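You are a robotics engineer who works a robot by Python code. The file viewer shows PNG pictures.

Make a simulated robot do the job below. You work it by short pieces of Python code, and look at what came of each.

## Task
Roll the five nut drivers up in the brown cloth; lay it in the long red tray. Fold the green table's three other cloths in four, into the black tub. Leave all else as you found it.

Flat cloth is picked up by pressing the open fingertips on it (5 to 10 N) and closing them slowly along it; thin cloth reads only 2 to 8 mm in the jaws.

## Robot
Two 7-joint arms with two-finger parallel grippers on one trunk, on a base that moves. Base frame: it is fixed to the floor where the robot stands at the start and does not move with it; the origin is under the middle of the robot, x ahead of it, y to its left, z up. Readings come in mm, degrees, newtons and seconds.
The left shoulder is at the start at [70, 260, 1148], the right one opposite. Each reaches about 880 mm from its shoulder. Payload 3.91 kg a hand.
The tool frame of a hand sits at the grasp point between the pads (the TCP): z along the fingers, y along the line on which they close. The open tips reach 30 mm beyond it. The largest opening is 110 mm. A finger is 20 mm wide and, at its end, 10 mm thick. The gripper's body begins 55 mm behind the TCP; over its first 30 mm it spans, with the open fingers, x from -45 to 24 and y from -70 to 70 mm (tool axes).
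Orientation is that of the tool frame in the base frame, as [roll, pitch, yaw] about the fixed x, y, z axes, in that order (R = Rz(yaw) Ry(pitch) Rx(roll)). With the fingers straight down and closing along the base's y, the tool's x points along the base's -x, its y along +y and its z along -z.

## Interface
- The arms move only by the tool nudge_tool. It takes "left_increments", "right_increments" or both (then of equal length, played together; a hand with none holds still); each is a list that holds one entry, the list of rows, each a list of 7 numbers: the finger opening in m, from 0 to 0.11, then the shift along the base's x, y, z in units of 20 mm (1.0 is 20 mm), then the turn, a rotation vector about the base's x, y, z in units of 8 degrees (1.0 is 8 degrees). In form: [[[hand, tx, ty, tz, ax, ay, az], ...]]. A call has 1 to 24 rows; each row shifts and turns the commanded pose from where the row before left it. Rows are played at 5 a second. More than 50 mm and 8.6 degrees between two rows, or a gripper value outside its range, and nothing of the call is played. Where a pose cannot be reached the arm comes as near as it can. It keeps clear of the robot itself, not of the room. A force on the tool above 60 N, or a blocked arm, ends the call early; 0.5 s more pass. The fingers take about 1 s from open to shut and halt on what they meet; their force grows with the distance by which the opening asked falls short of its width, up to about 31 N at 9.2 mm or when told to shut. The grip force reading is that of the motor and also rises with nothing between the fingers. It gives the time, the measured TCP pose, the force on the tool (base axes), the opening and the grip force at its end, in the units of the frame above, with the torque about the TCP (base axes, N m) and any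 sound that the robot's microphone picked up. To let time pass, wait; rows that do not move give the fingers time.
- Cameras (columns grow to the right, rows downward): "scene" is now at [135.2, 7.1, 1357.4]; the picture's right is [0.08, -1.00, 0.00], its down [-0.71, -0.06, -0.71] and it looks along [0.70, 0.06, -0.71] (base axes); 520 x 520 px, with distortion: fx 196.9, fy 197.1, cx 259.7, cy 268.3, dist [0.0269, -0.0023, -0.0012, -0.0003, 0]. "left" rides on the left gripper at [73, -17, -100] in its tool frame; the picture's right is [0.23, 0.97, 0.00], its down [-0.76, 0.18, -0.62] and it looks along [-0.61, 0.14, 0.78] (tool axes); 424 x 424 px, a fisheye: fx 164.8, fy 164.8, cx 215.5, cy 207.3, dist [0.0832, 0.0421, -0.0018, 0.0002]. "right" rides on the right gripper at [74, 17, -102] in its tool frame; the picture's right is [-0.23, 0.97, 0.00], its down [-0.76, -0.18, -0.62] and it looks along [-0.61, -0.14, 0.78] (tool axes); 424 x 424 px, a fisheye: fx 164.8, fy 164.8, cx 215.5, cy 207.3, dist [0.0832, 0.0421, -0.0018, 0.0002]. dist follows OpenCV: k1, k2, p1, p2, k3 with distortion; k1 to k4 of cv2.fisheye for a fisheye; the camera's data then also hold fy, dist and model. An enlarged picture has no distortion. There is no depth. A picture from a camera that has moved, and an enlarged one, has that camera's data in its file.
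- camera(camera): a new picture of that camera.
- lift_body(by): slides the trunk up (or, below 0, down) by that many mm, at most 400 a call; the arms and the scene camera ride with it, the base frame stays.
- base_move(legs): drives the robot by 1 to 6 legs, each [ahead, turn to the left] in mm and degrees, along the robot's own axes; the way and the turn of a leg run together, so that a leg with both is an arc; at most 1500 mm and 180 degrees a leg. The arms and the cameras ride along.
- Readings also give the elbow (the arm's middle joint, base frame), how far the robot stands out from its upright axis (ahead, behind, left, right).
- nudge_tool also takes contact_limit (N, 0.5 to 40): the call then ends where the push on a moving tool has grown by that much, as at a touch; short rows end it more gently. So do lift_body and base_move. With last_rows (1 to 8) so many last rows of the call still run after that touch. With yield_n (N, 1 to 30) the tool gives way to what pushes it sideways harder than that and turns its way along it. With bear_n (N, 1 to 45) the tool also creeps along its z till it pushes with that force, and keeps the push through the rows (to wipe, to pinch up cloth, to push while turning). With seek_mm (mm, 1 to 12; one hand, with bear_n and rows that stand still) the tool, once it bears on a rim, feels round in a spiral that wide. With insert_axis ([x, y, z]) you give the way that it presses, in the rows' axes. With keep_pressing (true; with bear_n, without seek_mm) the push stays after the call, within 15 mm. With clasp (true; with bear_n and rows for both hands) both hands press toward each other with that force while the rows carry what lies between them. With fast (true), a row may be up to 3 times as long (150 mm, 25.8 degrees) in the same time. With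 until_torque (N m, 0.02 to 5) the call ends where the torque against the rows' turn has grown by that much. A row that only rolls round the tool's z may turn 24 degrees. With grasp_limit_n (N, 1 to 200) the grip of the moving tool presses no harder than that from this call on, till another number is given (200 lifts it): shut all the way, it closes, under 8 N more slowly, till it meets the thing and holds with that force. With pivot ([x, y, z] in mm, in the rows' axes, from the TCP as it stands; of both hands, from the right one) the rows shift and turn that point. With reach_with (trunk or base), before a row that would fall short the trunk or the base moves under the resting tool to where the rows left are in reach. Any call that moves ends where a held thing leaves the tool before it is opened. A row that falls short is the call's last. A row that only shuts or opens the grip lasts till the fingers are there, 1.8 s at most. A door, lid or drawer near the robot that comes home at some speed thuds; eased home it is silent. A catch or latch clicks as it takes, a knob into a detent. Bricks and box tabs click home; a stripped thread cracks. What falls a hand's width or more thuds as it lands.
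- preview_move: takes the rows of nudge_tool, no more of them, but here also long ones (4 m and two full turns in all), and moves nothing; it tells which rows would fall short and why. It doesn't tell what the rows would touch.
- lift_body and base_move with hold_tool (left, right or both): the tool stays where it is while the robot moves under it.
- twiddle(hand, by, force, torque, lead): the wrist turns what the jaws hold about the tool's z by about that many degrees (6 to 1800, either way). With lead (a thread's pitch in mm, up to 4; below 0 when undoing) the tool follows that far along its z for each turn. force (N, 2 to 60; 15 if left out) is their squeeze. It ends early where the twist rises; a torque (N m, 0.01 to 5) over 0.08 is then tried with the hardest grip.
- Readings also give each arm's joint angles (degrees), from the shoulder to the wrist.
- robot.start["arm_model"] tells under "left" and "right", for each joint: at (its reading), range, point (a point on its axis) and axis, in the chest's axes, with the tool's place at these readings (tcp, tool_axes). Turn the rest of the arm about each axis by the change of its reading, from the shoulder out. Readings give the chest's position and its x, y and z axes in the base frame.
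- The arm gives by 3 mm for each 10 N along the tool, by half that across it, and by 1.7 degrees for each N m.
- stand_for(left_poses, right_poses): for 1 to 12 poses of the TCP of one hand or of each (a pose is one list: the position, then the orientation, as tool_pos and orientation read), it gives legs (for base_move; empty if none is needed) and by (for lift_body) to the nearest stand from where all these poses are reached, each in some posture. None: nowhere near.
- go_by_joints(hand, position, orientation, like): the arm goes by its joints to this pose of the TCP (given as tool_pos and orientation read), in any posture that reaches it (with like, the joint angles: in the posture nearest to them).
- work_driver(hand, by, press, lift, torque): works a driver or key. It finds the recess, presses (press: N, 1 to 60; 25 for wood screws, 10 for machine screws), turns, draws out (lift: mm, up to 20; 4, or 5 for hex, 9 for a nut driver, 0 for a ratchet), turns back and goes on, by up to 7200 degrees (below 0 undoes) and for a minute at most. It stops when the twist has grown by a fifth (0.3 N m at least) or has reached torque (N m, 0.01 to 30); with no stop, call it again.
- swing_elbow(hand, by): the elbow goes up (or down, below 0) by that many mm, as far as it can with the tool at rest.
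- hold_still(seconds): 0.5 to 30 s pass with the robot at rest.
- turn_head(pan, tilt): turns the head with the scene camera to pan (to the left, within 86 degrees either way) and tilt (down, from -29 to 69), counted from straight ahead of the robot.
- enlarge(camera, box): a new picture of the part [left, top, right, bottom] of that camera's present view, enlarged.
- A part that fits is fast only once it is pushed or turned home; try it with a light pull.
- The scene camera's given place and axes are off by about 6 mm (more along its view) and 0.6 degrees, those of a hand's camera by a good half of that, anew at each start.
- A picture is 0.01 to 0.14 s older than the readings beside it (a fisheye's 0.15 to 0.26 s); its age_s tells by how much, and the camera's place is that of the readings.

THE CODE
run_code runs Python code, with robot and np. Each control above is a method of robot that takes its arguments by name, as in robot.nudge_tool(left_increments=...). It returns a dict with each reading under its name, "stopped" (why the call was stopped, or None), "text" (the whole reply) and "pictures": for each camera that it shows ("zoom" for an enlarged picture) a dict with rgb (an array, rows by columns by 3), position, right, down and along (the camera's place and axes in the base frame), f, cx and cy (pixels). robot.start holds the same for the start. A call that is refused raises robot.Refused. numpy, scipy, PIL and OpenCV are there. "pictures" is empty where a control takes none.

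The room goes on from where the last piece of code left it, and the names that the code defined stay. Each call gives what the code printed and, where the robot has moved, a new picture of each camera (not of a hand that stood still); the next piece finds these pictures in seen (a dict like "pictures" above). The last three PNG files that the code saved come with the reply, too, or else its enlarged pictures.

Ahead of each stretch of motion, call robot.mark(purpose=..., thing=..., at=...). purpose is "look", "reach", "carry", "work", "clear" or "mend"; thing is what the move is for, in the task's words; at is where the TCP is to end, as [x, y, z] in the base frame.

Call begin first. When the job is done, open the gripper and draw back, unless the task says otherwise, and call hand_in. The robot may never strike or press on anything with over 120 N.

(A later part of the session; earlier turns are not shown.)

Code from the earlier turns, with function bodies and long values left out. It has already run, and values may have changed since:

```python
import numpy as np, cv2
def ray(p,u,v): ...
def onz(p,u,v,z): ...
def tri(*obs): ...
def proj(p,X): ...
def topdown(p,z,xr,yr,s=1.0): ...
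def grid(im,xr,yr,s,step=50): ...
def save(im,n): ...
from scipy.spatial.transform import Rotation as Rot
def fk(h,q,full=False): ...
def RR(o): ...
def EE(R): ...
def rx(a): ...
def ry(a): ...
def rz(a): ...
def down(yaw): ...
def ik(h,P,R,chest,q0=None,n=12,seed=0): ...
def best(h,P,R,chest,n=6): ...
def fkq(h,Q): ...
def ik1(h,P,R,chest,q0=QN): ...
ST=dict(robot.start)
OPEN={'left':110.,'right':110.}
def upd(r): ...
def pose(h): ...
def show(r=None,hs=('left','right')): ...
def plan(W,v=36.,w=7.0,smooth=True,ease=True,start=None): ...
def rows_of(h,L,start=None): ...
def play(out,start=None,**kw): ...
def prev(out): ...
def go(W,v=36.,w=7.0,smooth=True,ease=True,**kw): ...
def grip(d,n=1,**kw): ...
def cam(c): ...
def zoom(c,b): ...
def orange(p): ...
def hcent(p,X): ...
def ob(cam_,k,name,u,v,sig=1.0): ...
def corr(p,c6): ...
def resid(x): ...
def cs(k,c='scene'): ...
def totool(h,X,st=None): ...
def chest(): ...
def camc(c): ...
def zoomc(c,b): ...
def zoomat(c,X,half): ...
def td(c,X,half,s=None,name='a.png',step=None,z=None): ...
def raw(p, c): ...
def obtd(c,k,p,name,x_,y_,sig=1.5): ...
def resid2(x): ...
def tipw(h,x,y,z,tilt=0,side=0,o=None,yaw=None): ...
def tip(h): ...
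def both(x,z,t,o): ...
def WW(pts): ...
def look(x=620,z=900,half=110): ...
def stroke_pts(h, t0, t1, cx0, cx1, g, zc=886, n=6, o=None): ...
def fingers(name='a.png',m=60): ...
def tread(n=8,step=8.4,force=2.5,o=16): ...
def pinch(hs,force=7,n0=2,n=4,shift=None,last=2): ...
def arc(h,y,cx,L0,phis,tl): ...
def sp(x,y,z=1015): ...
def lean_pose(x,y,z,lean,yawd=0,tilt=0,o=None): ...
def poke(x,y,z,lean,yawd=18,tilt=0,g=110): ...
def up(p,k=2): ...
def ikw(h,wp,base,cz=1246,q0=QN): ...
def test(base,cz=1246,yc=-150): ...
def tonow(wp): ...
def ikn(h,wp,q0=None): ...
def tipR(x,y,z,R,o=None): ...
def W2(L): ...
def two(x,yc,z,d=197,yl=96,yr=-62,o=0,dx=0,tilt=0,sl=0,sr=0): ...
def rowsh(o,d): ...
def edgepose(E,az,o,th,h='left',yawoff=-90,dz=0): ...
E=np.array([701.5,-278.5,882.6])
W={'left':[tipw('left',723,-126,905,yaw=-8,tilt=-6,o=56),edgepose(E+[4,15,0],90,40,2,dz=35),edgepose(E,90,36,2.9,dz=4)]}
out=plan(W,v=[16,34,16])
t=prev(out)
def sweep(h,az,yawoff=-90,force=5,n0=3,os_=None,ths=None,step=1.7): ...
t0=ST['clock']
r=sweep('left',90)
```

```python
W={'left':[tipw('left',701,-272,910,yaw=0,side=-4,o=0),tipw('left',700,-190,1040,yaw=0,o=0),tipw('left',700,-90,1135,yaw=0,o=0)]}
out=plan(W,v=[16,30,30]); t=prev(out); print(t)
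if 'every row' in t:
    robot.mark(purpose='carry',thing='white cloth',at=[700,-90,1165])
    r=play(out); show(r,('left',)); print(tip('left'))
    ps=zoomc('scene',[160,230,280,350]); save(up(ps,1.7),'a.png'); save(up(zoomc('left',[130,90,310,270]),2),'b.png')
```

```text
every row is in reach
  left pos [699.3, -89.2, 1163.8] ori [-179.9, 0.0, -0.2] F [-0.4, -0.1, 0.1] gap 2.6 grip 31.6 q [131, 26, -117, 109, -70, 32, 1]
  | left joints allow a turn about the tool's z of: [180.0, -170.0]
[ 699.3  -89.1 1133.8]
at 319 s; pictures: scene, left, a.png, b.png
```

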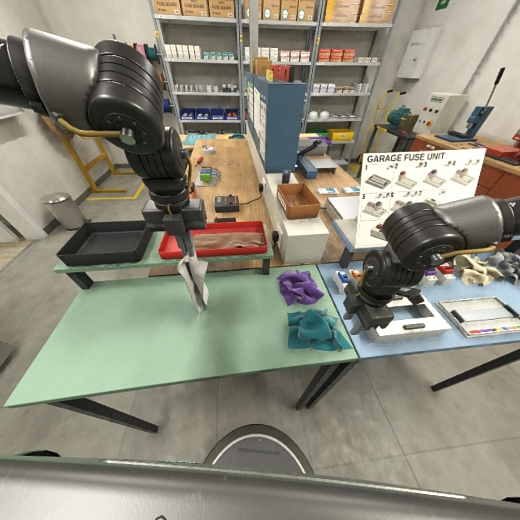

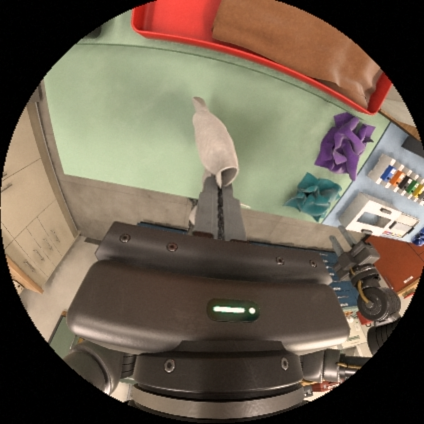

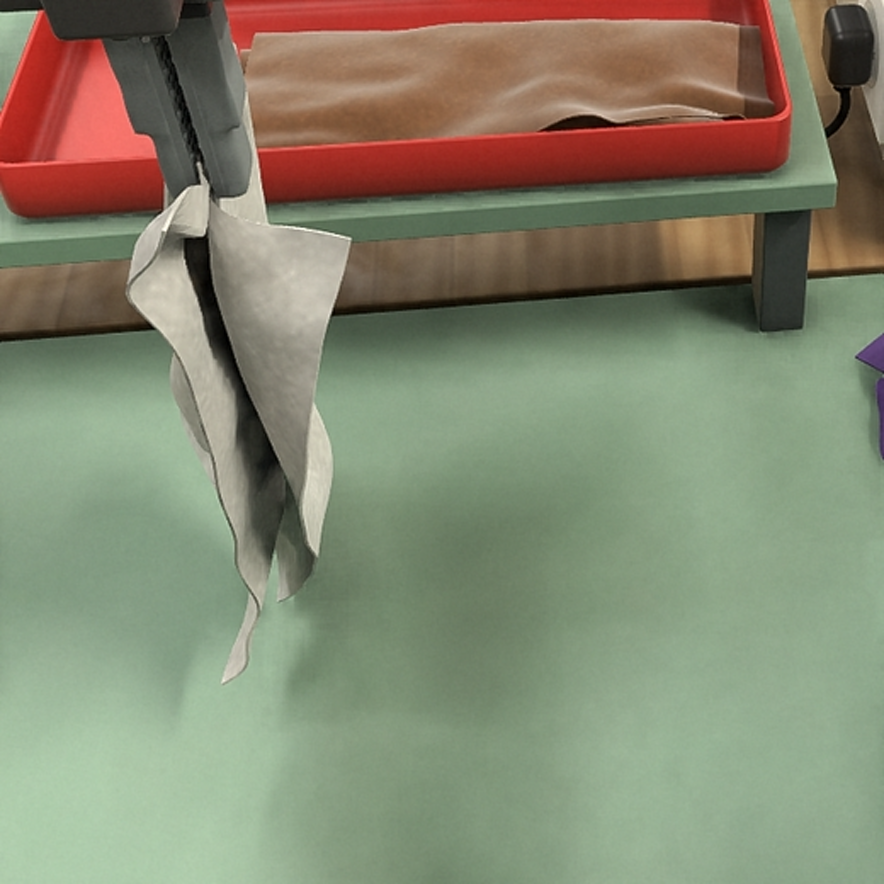

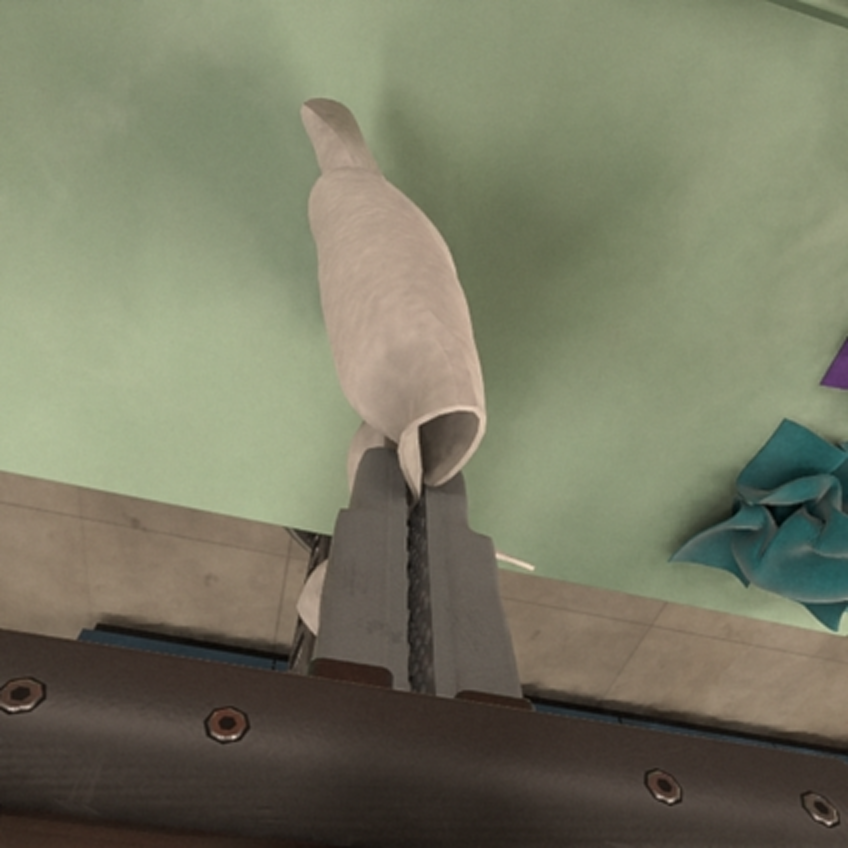

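```python
pt=zoomat('scene',[917,214,1030],125); save(up(pt,1.7),'a.png')
xr=(800,1030); yr=(90,340)
save(np.hstack([grid(topdown(pt,1052,xr,yr,3),xr,yr,3,20),grid(topdown(pt,1002,xr,yr,3),xr,yr,3,20)]),'b.png')
b=ST['robot x, y, heading']
for dx in (0,30,50):
  base=(b[0]+dx*0.98,b[1]-dx*0.2,b[2])
  for cz in (1247,1310,1370):
    s=''
    for P in [(910,140,1290),(910,160,1225),(910,280,1110),(910,170,1010)]:
        e,m,q=ikw('left',tipw('left',*P,tilt=-7,yaw=0),base,cz,q0=[130,26,-120,70,-60,40,0]); s+=f'{e:.0f}/{m:.0f}/j4={q[3]:.0f}  '
    print(dx,cz,s)
```

```text
0 1247 31/0/j4=41  13/0/j4=38  5/0/j4=26  0/14/j4=56  
0 1310 11/0/j4=39  0/0/j4=45  0/5/j4=35  0/16/j4=55  
0 1370 0/0/j4=48  0/9/j4=53  0/14/j4=36  0/19/j4=50  
30 1247 22/0/j4=49  3/0/j4=48  0/3/j4=45  0/13/j4=68  
30 1310 1/0/j4=48  0/4/j4=60  0/9/j4=50  0/16/j4=67  
30 1370 0/4/j4=62  0/10/j4=66  0/12/j4=51  0/19/j4=63  
50 1247 17/0/j4=55  0/0/j4=57  0/6/j4=54  0/13/j4=75  
50 1310 0/0/j4=60  0/5/j4=68  0/9/j4=58  0/16/j4=73  
50 1370 0/6/j4=69  0/10/j4=73  0/12/j4=59  0/19/j4=70
at 321 s; pictures: a.png, b.png
```

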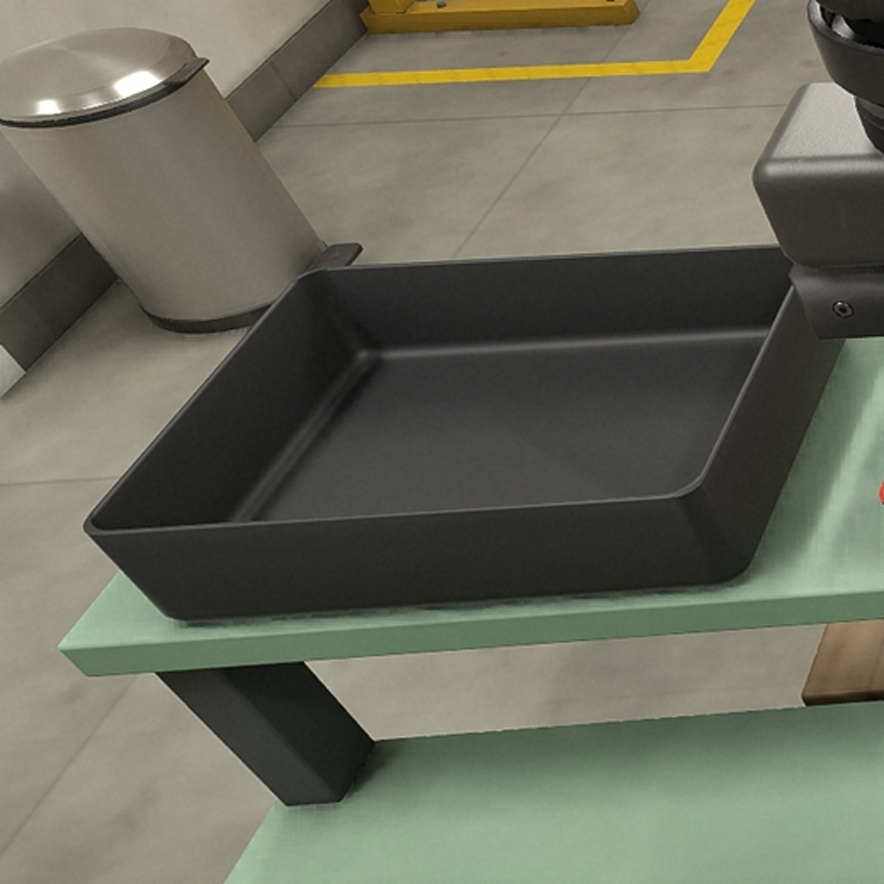

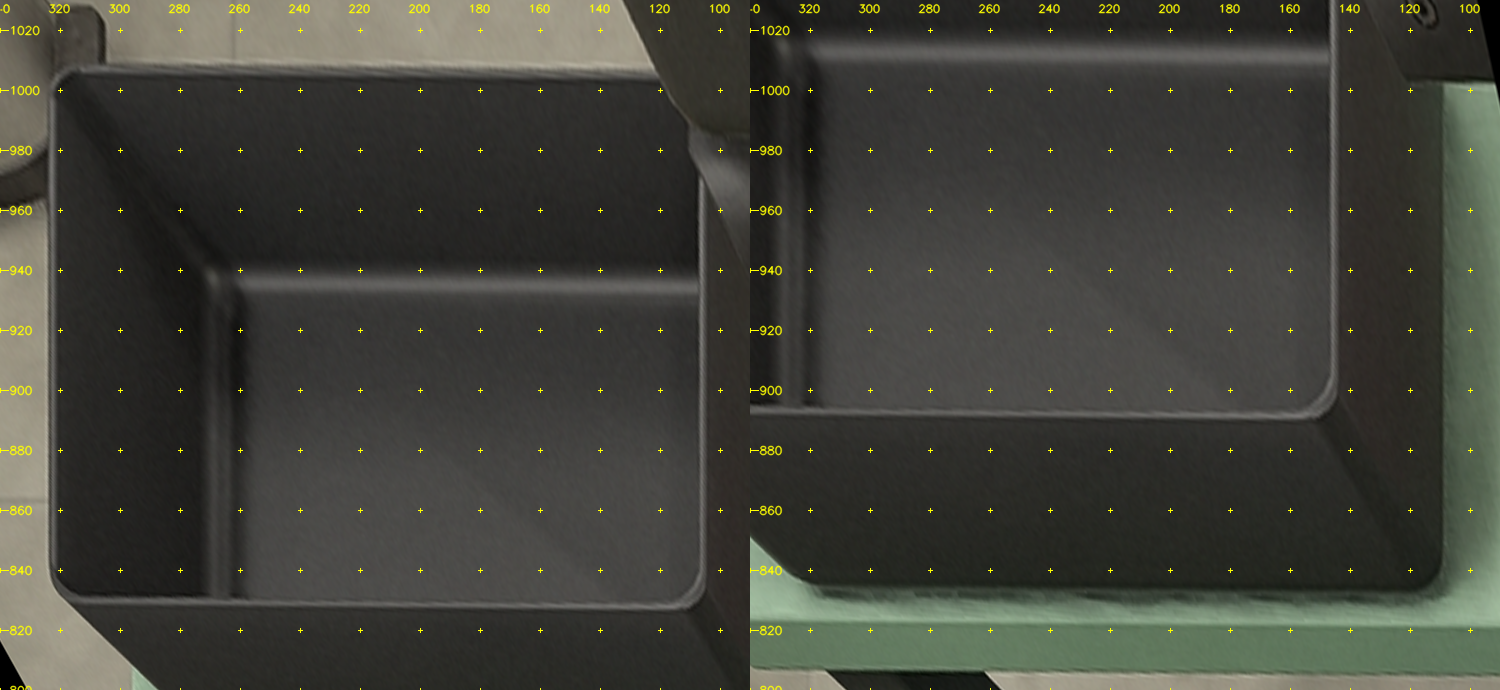

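```python
robot.mark(purpose='carry',thing='white cloth',at=[910,145,1270])
r=upd(robot.lift_body(by=130)); show(r); print(chest())
W={'left':[tipw('left',790,60,1290,yaw=0,tilt=-3,o=0),tipw('left',905,142,1294,yaw=0,tilt=-6,o=0),tipw('left',912,145,1245,yaw=0,tilt=-5,o=0)]}
out=plan(W,v=[32,28,20]); t=prev(out); print(t)
if 'every row' in t:
    r=play(out); show(r,('left',)); print(tip('left'),chest())
    ps=zoomat('scene',[917,190,1100],170); save(up(ps,1.7),'a.png'); save(up(zoomc('left',[110,60,330,280]),2),'b.png')
```

```text
left pos [699.7, -90.0, 1292.7] ori [-179.8, 0.0, -0.2] F [-0.7, 0.0, 0.1] gap 2.6 grip 31.1 q [131, 25, -117, 109, -70, 32, 1]
  right pos [545.2, -490.1, 1134.7] ori [-179.8, 0.1, -90.4] F [0.6, 0.2, 0.1] gap 32.4 grip 0.1 q [114, 30, -119, 130, -64, 5, 84]
[ 181.4 -193.9 1375.8]
every row is in reach
  left pos [909.5, 145.2, 1276.2] ori [179.8, -4.8, 0.3] F [-0.2, -0.1, 0.2] gap 2.6 grip 31.2 q [121, 27, -145, 50, -71, 43, -59]
  | left joints allow a turn about the tool's z of: [110.0, -240.0]
[ 912.   145.1 1246.3] [ 180.8 -193.6 1376.9]
at 328 s; pictures: scene, right, left, a.png, b.png
```

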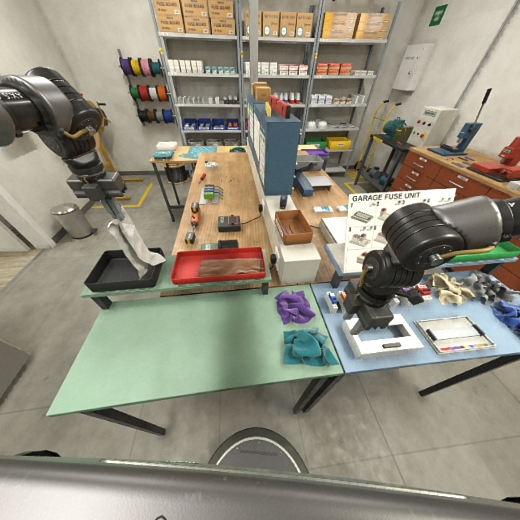

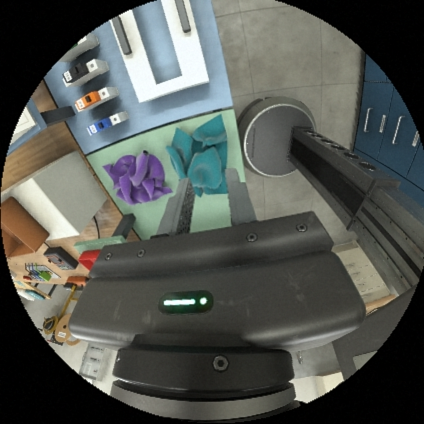

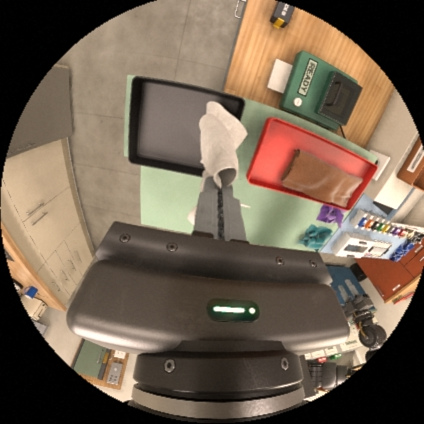

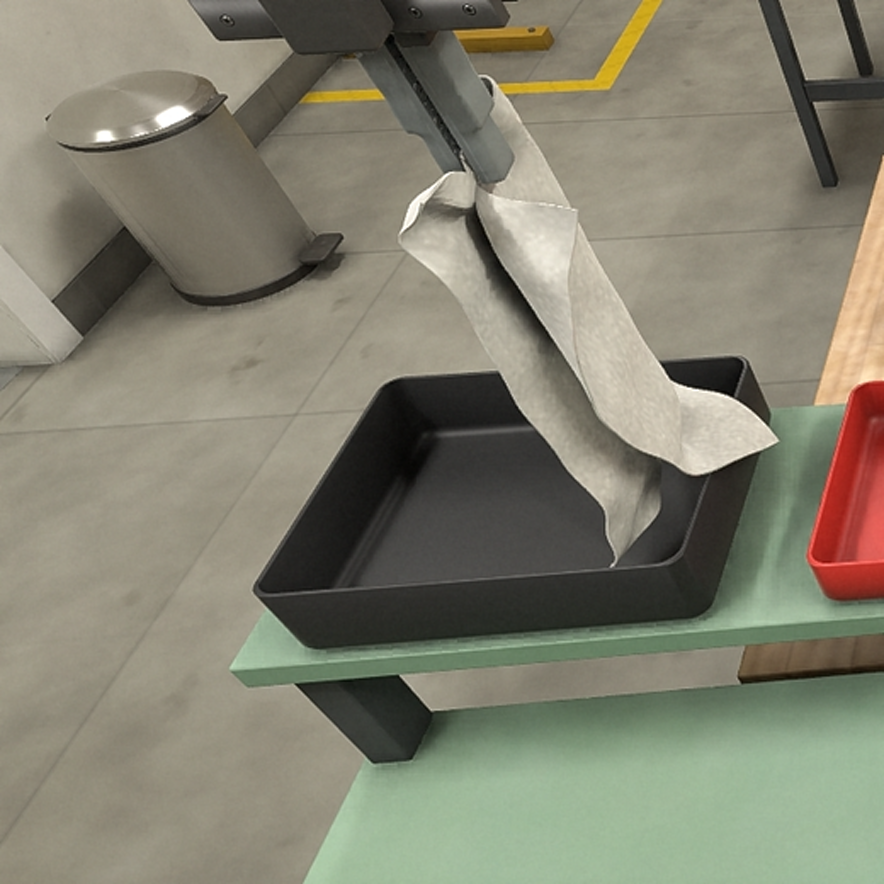

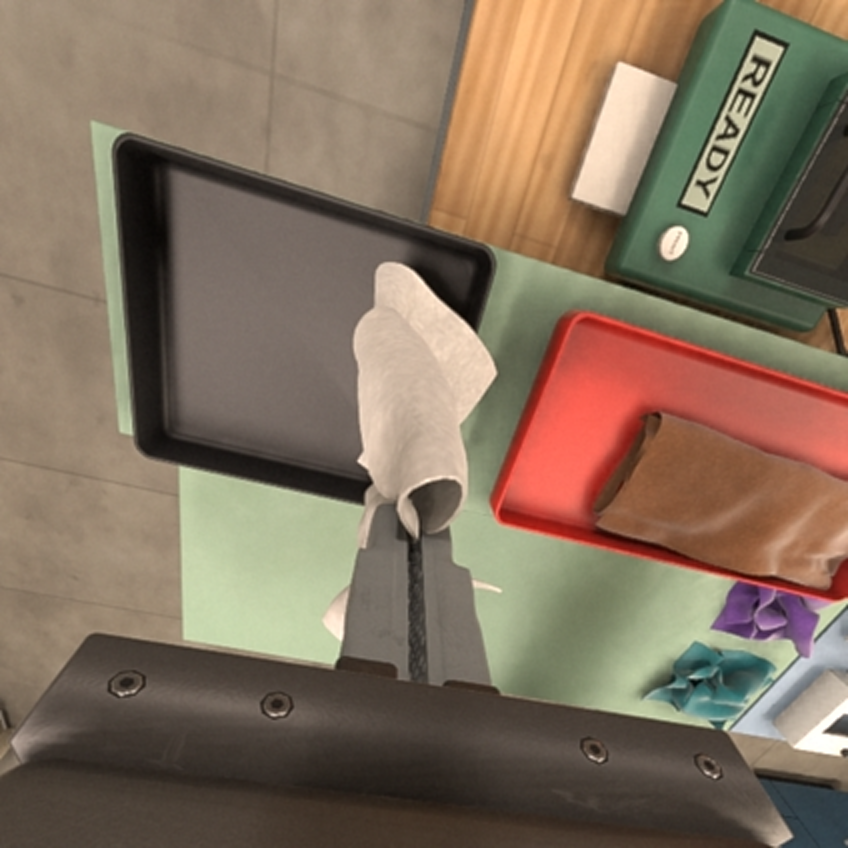

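```python
W={'left':[tipw('left',914,195,1232,yaw=0,tilt=-5,o=0),tipw('left',914,250,1175,yaw=0,tilt=-6,o=0),tipw('left',914,292,1108,yaw=0,tilt=-7,o=0)]}
out=plan(W,v=20); t=prev(out); print(t)
if 'every row' in t:
    robot.mark(purpose='work',thing='white cloth',at=[910,292,1138])
    r=play(out); show(r,('left',)); print(tip('left'),chest())
    ps=zoomat('scene',[917,214,1060],140); save(up(ps,1.7),'a.png'); save(up(zoomc('left',[130,60,390,320]),2),'b.png')
```

```text
every row is in reach
  left pos [911.0, 292.5, 1136.9] ori [-179.9, -6.9, -0.4] F [-0.5, -0.1, 0.2] gap 2.6 grip 31.2 q [101, 39, -137, 33, -65, 36, -78]
  | left joints allow a turn about the tool's z of: [100.0, -260.0]
[ 914.6  292.5 1107.1] [ 181.  -193.9 1376.4]
at 331 s; pictures: scene, left, a.png, b.png
```

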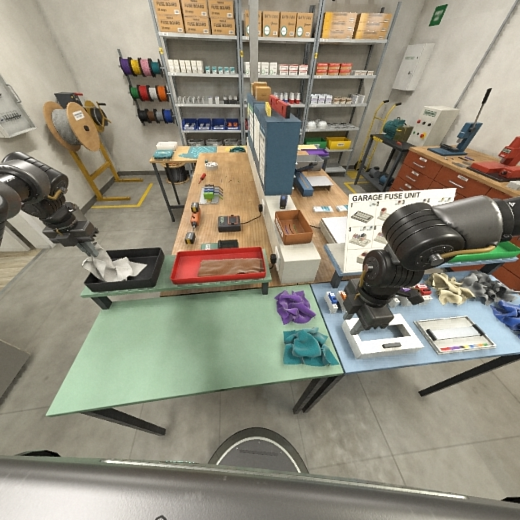

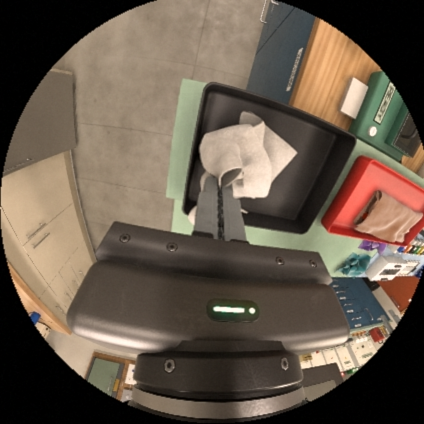

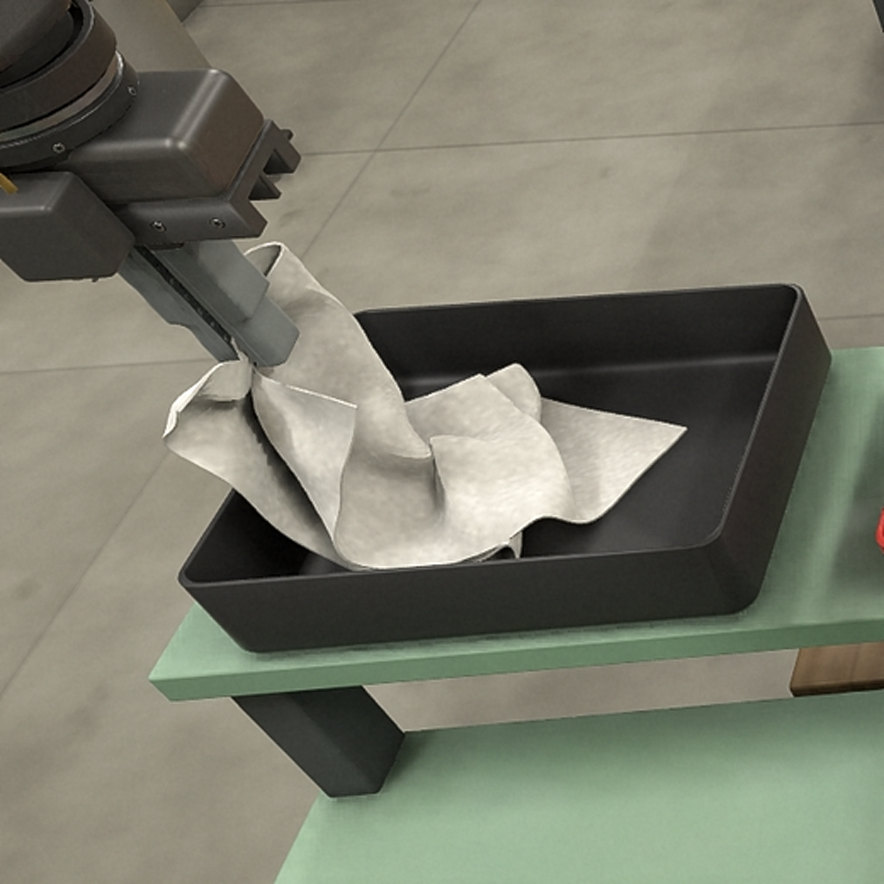

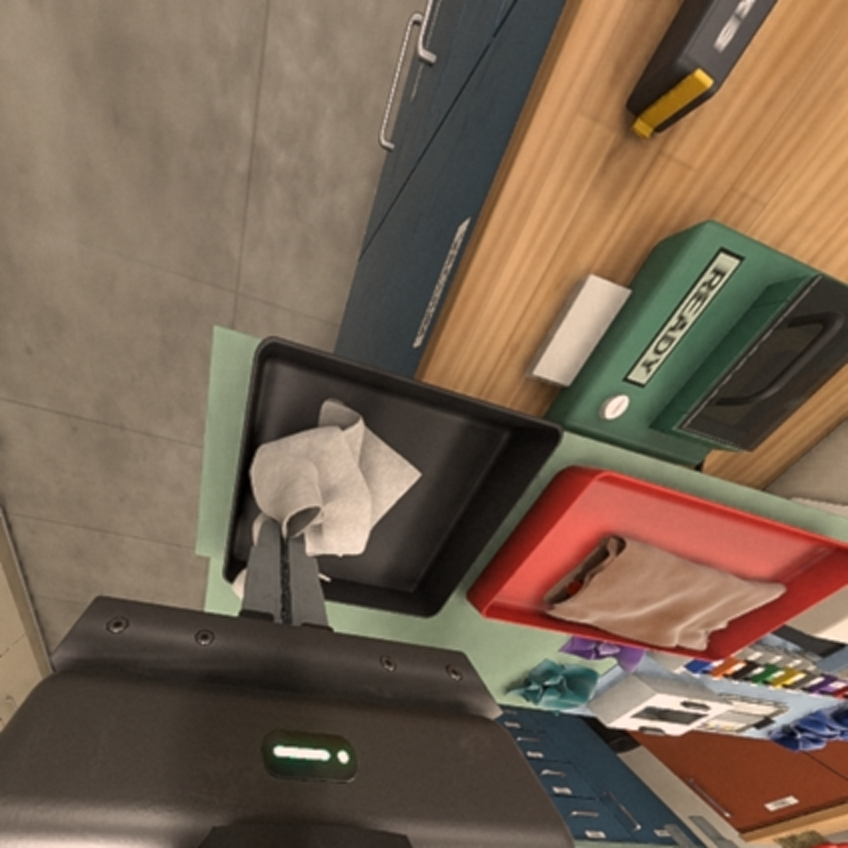

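```python
W={'left':[tipw('left',912,235,1225,yaw=0,tilt=-6,o=0),tipw('left',900,190,1298,yaw=0,tilt=-7,o=0),tipw('left',780,60,1290,yaw=0,tilt=-3,o=0),tipw('left',685,-150,1200,yaw=0,o=0),tipw('left',675,-255,1140,yaw=0,o=0)]}
out=plan(W,v=[34,30,38,40,30]); t=prev(out); print(t,len(out['left']))
if 'every row' in t:
    robot.mark(purpose='mend',thing='white cloth',at=[675,-255,1170])
    r=play(out); show(r,('left',)); print(tip('left'),chest())
    ps=zoomat('scene',[675,-255,1000],130); save(up(ps,1.7),'a.png'); save(up(zoomc('left',[130,80,310,260]),2),'b.png'); zr=zoomat('right',[675,-255,980],110); save(up(zr,1.8),'c.png')
```

```text
every row is in reach 23
  left pos [674.7, -255.9, 1170.0] ori [179.9, 0.0, 0.3] F [-0.7, 0.2, 0.3] gap 2.6 grip 30.8 q [113, 3, -113, 98, -64, 20, 16]
  | left joints allow a turn about the tool's z of: [200.0, -160.0]
[ 674.7 -256.  1140. ] [ 181.  -193.7 1375.8]
at 337 s; pictures: scene, left, a.png, b.png, c.png
```

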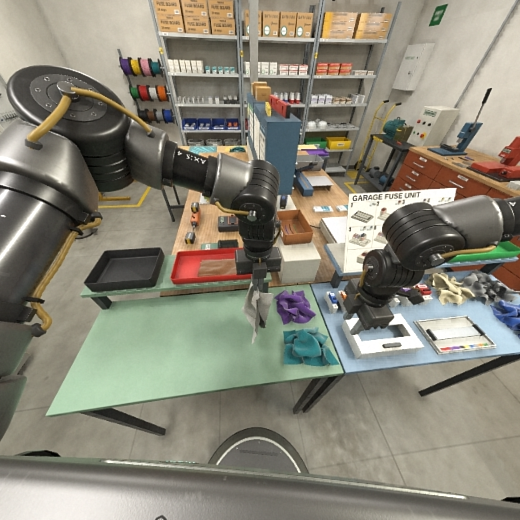

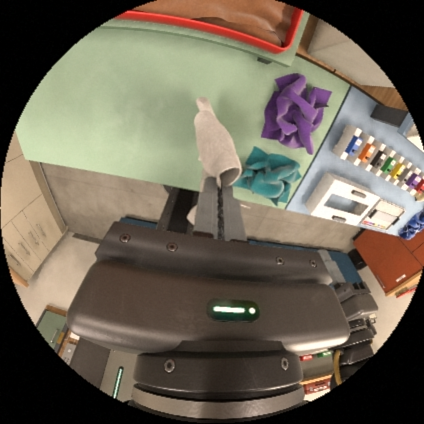

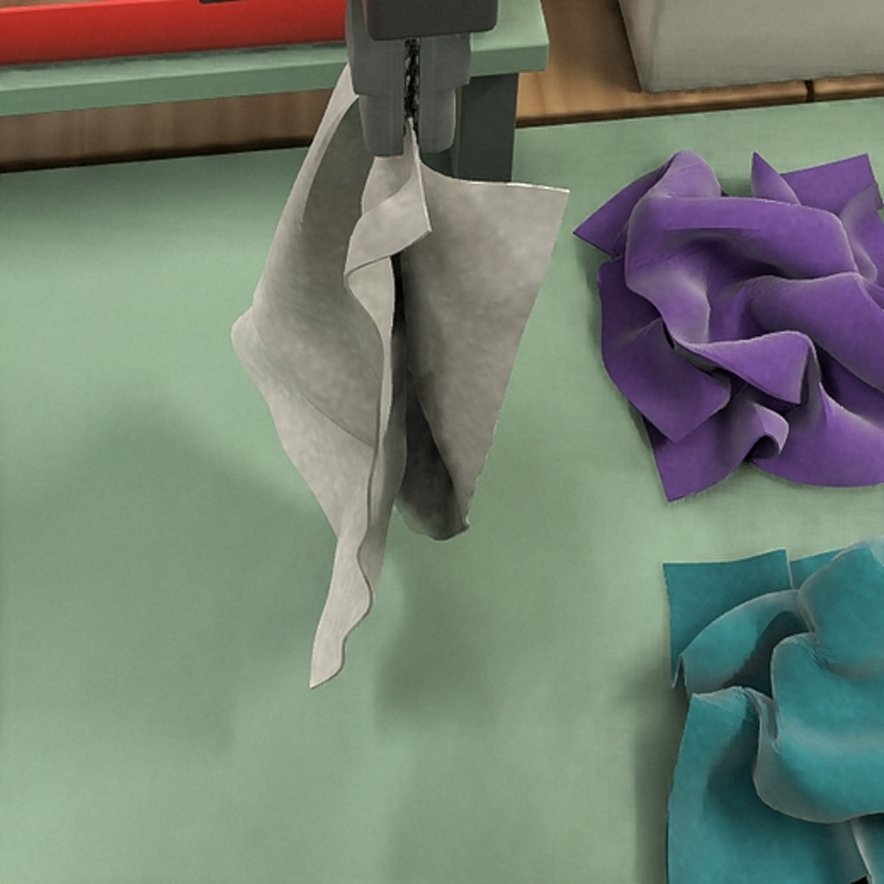

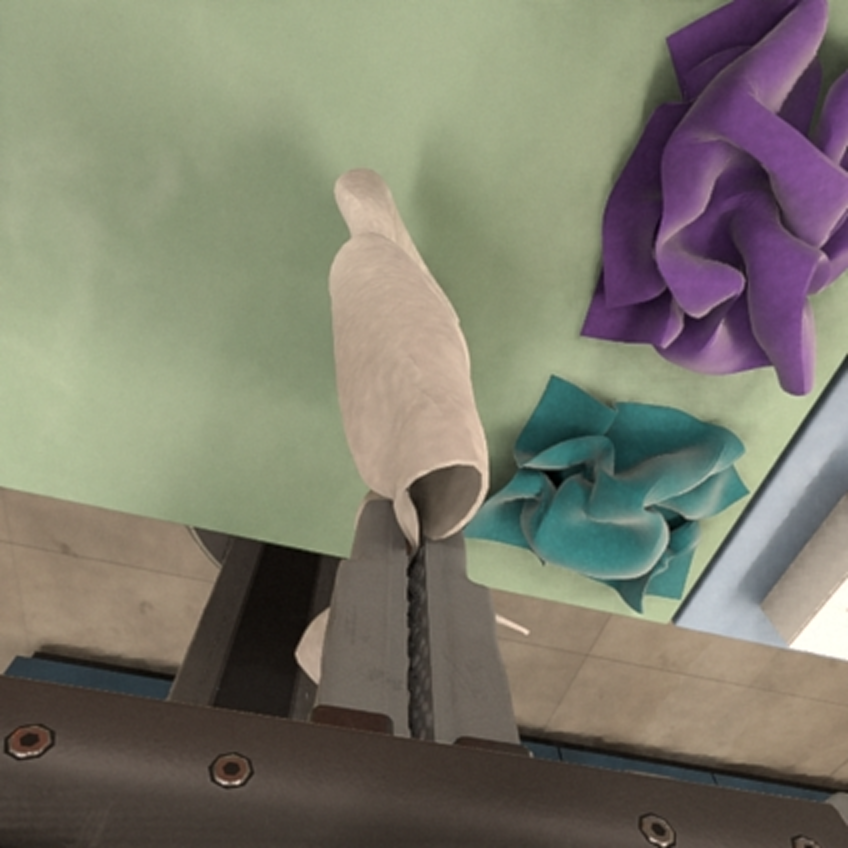

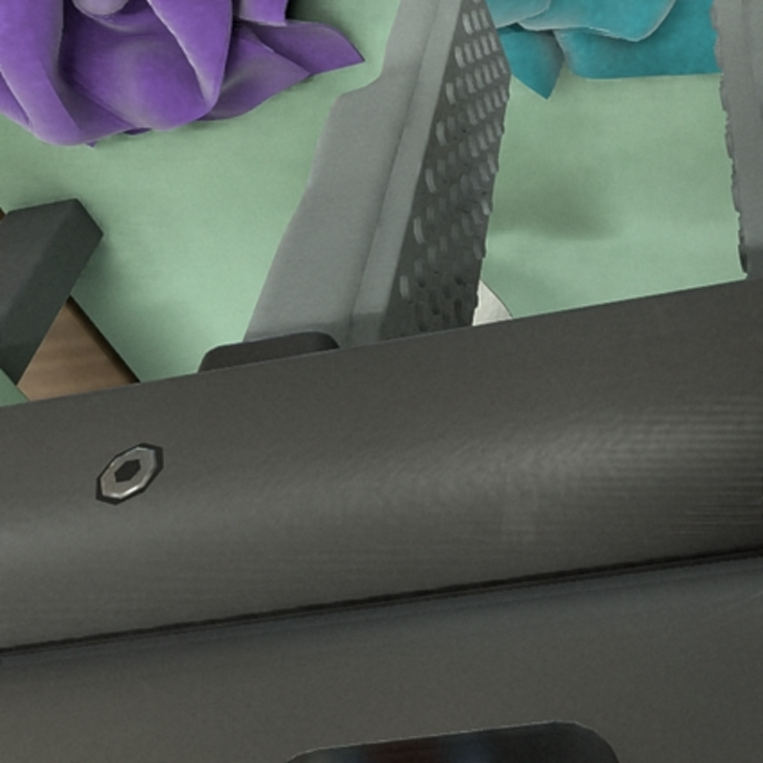

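```python
for z in (900,915,930): print(z,'B',onz(ps,310/1.7,687/1.7,z).round(),'A',onz(ps,467/1.7,528/1.7,z).round())
W={'left':[tipw('left',675,-220,1108,yaw=0,o=0),tipw('left',675,-140,1080,yaw=0,side=5,o=0),tipw('left',675,-25,990,yaw=0,side=15,o=0),tipw('left',675,30,945,yaw=0,side=20,o=0)]}
out=plan(W,v=26); t=prev(out); print(t,len(out['left']))
if 'every row' in t:
    robot.mark(purpose='work',thing='white cloth',at=[675,40,973])
    r=play(out); show(r,('left',)); print(tip('left'),chest())
    ps,_=td('scene',[680,-80,884],150,name='a.png'); save(up(ps,1.7),'b.png'); save(up(zoomc('left',[170,70,380,280]),2),'c.png')
```

```text
900 B [ 619. -217.  900.] A [ 673. -280.  900.]
915 B [ 613. -217.  915.] A [ 665. -279.  915.]
930 B [ 606. -216.  930.] A [ 657. -277.  930.]
every row is in reach 15
  left pos [674.9, 40.6, 973.5] ori [159.9, -0.2, 0.1] F [-0.1, 0.1, 0.4] gap 2.6 grip 30.9 q [86, 58, -120, 110, -41, -3, -31]
  | left joints allow a turn about the tool's z of: [140.0, -200.0]
[675.   30.3 945.3] [ 180.9 -194.1 1377.9]
at 341 s; pictures: scene, left, a.png, b.png, c.png
```

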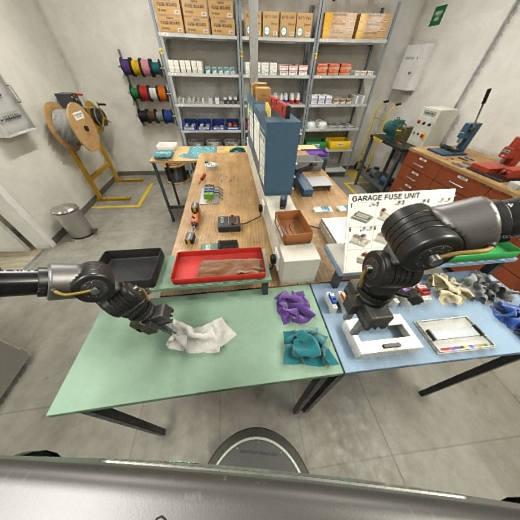

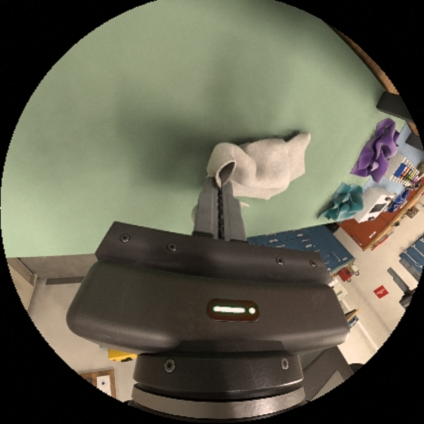

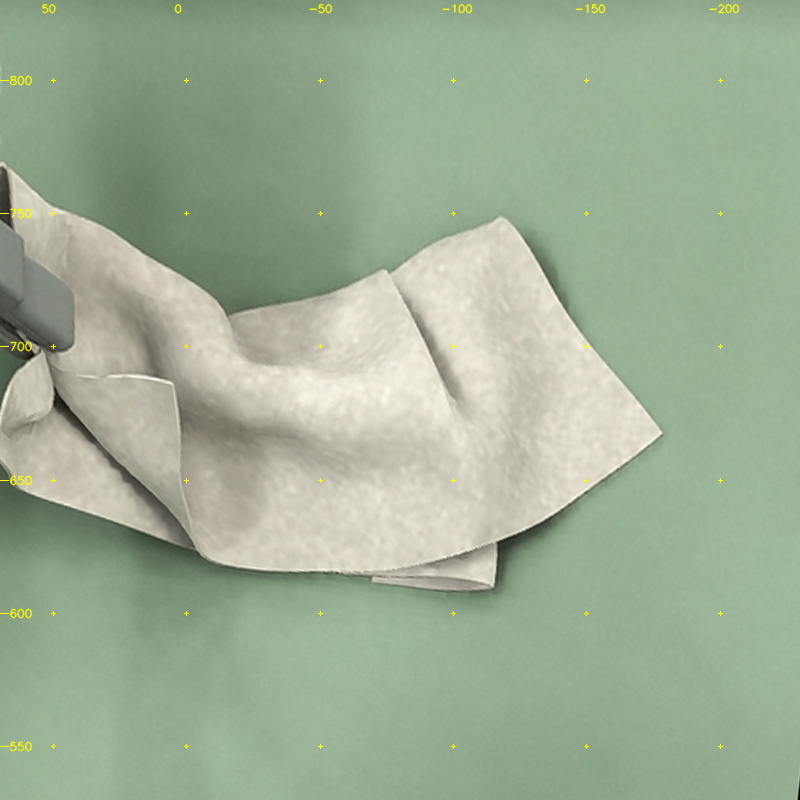

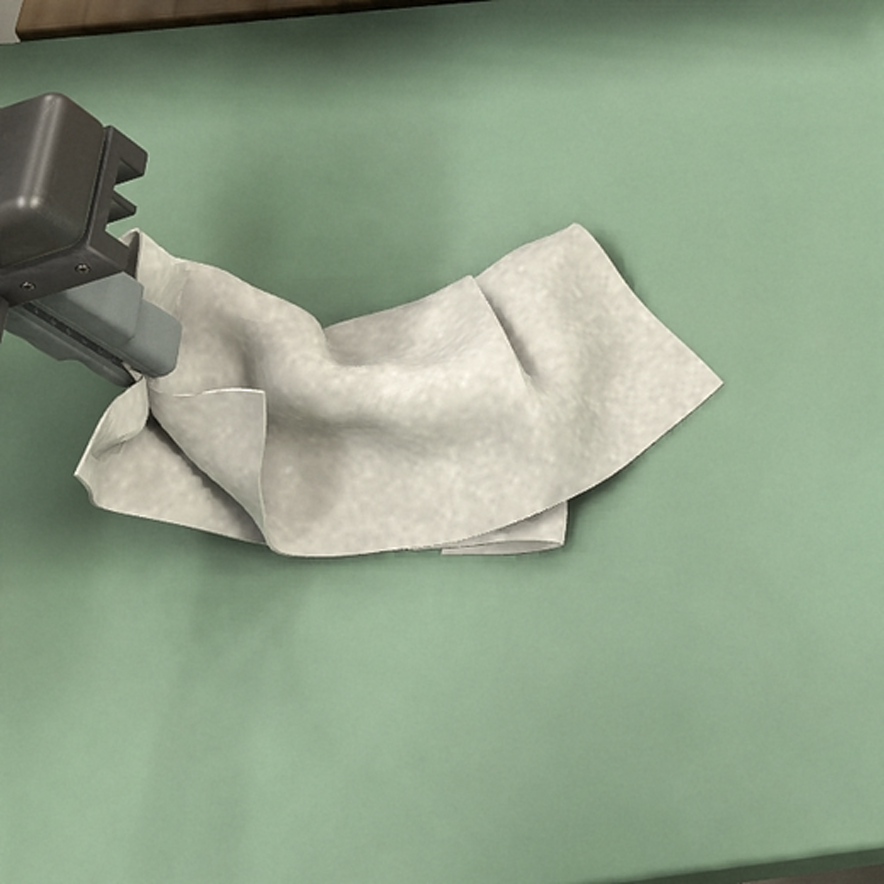

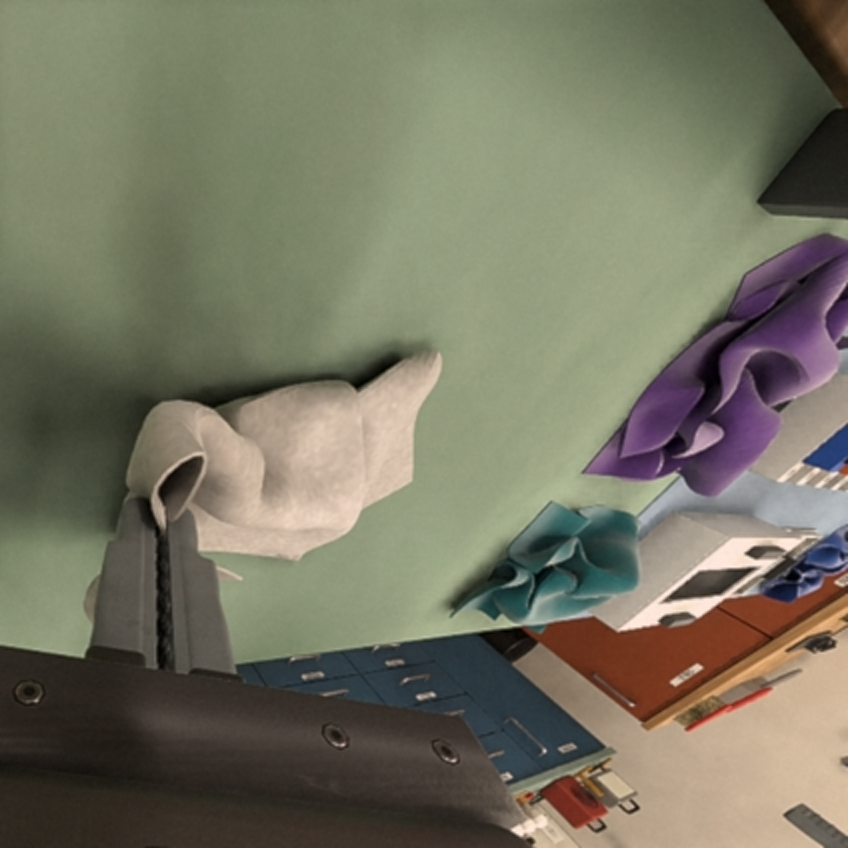

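```python
def diagpose(C,az,o,z,bite=12,h='right',side=0):
    u=rz(az)@np.array([1.,0,0]); T=np.array([C[0],C[1],z],float)+u*(bite+o/2)
    R=down(az-90 if h=='right' else az+90); return (T-30*R[:,2],R,o)
wr=diagpose((668,-178),82,30,882); print(wr[0],ikn('right',wr))
W={'left':[tipw('left',675,52,902,yaw=0,side=38,o=0),tipw('left',675,54,903,yaw=0,side=38,o=30),tipw('left',672,100,960,yaw=20,side=25,o=30)],
   'right':[tipw('right',600,-350,1040,yaw=-55,o=30),tipw('right',630,-270,1000,yaw=-35,o=30),diagpose((662,-205),82,30,950)]}
out=plan(W,v=[28,28,28]); 
for L in out['left']: print(L[0].round(),round(L[2]),end=' | ')
print(prev(out))
```

```text
[ 671.8 -151.3  912. ] (np.float64(8.585547497334424), np.float64(1.5987211554602254e-13), array([ 55.7, -23. , -64.3,  35.7, -78.6, -48.6, -48.4]))
[675.  43. 969.] 0 | [675.  48. 962.] 0 | [675.  53. 954.] 0 | [675.  58. 946.] 0 | [675.  62. 939.] 0 | [675.  67. 931.] 0 | [675.  70. 927.] 3 | [675.  71. 926.] 11 | [675.  72. 926.] 19 | [675.  74. 929.] 28 | [674.  80. 938.] 30 | [674.  89. 952.] 30 | [673.  99. 966.] 30 | [672. 108. 981.] 30 | [672. 113. 987.] 30 | every row is in reach
at 341 s; pictures: scene
```

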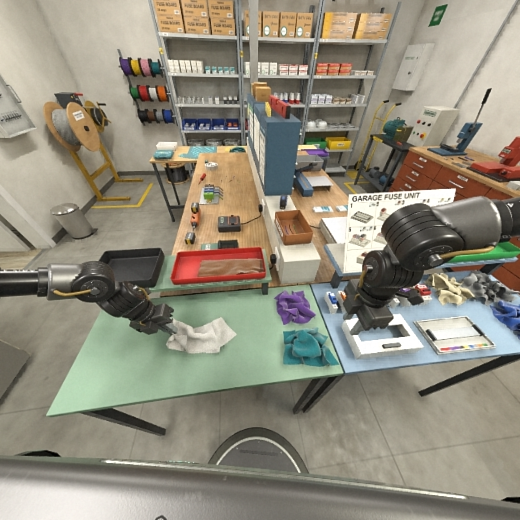

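```python
b=ST['robot x, y, heading']
for cz in (1377,1310,1247,1200):
    for q0 in ([95,-15,-110,93,-67,3,20],[85,-20,-95,70,-80,0,0]):
        e,m,q=ikw('right',wr,b,cz,q0=q0); print(cz,round(e,1),round(m),q.round())
```

```text
1377 9.5 0 [ 55. -23. -63.  35. -78. -50. -50.]
1377 9.5 0 [ 55. -23. -63.  35. -78. -50. -50.]
1310 4.8 0 [ 72. -23. -90.  47. -83. -17. -24.]
1310 4.8 0 [ 72. -23. -90.  47. -83. -17. -24.]
1247 1.5 0 [ 83. -23. -95.  55. -84.  -4. -15.]
1247 1.5 0 [ 83. -23. -95.  55. -84.  -4. -15.]
1200 0.0 0 [ 92. -23. -99.  60. -83.   6. -10.]
1200 0.0 0 [ 92. -23. -99.  60. -83.   6. -10.]
at 341 s; pictures: none, as the robot has not moved
```

```python
def pinpose(C,az,o,tilt=12,h='right',dz=0,bite=12.5,zc=881.5):
    u=rz(az)@np.array([1.,0,0]); Rt=rz(az)@ry(-tilt); c=Rt@np.array([1.,0,0]); R=Rt@down(-90 if h=='right' else 90)
    T=np.array([C[0],C[1],zc])+bite*u+[0,0,8*np.sin(np.radians(tilt))+dz]+o/2*c; return (T-30*R[:,2],R,o)
print(ikn('right',pinpose((668,-178),78,32),q0=[85,-20,-95,70,-80,0,0]))
W={'left':[tipw('left',675,36,902,yaw=0,side=35,o=0),tipw('left',675,38,903,yaw=0,side=35,o=30),tipw('left',665,85,965,yaw=25,side=20,o=32)],
   'right':[tipw('right',600,-350,1040,yaw=-60,o=32),tipw('right',635,-270,985,yaw=-35,side=6,o=32),pinpose((667,-183),78,32,dz=25)]}
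out=plan(W,v=[30,30,26]); t=prev(out); print(t)
if 'every row' in t:
    robot.mark(purpose='mend',thing='white cloth',at=[668,-160,940])
    r=play(out); show(r); print(tip('left'),tip('right'))
    ps,_=td('scene',[680,-60,884],150,name='a.png'); td('right',[665,-170,882],50,name='b.png',step=10); save(up(zoomat('left',[665,0,890],90),1.8),'c.png')
```

```text
(np.float64(0.0019303664770061173), np.float64(8.255183088099155), array([ 68.2, -14.7, -99.3,  56.2, -63.6, -11.3, -21.4]))
every row is in reach
  left pos [665.6, 95.2, 992.7] ori [161.8, 8.5, 23.4] F [-0.6, -0.1, 0.2] gap 32.6 grip 0.0 q [89, 67, -119, 111, -46, 1, -13]
  right pos [671.3, -161.7, 940.3] ori [-168.2, -0.4, -12.0] F [0.4, 0.2, -0.1] gap 32.4 grip 0.0 q [82, -16, -121, 68, -48, 3, -1]
  | left joints allow a turn about the tool's z of: [160.0, -180.0]
  | right joints allow a turn about the tool's z of: [210.0, -180.0]
[665.5  84.9 964.5] [ 672.8 -155.7  910.9]
at 345 s; pictures: scene, right, left, a.png, b.png, c.png
```

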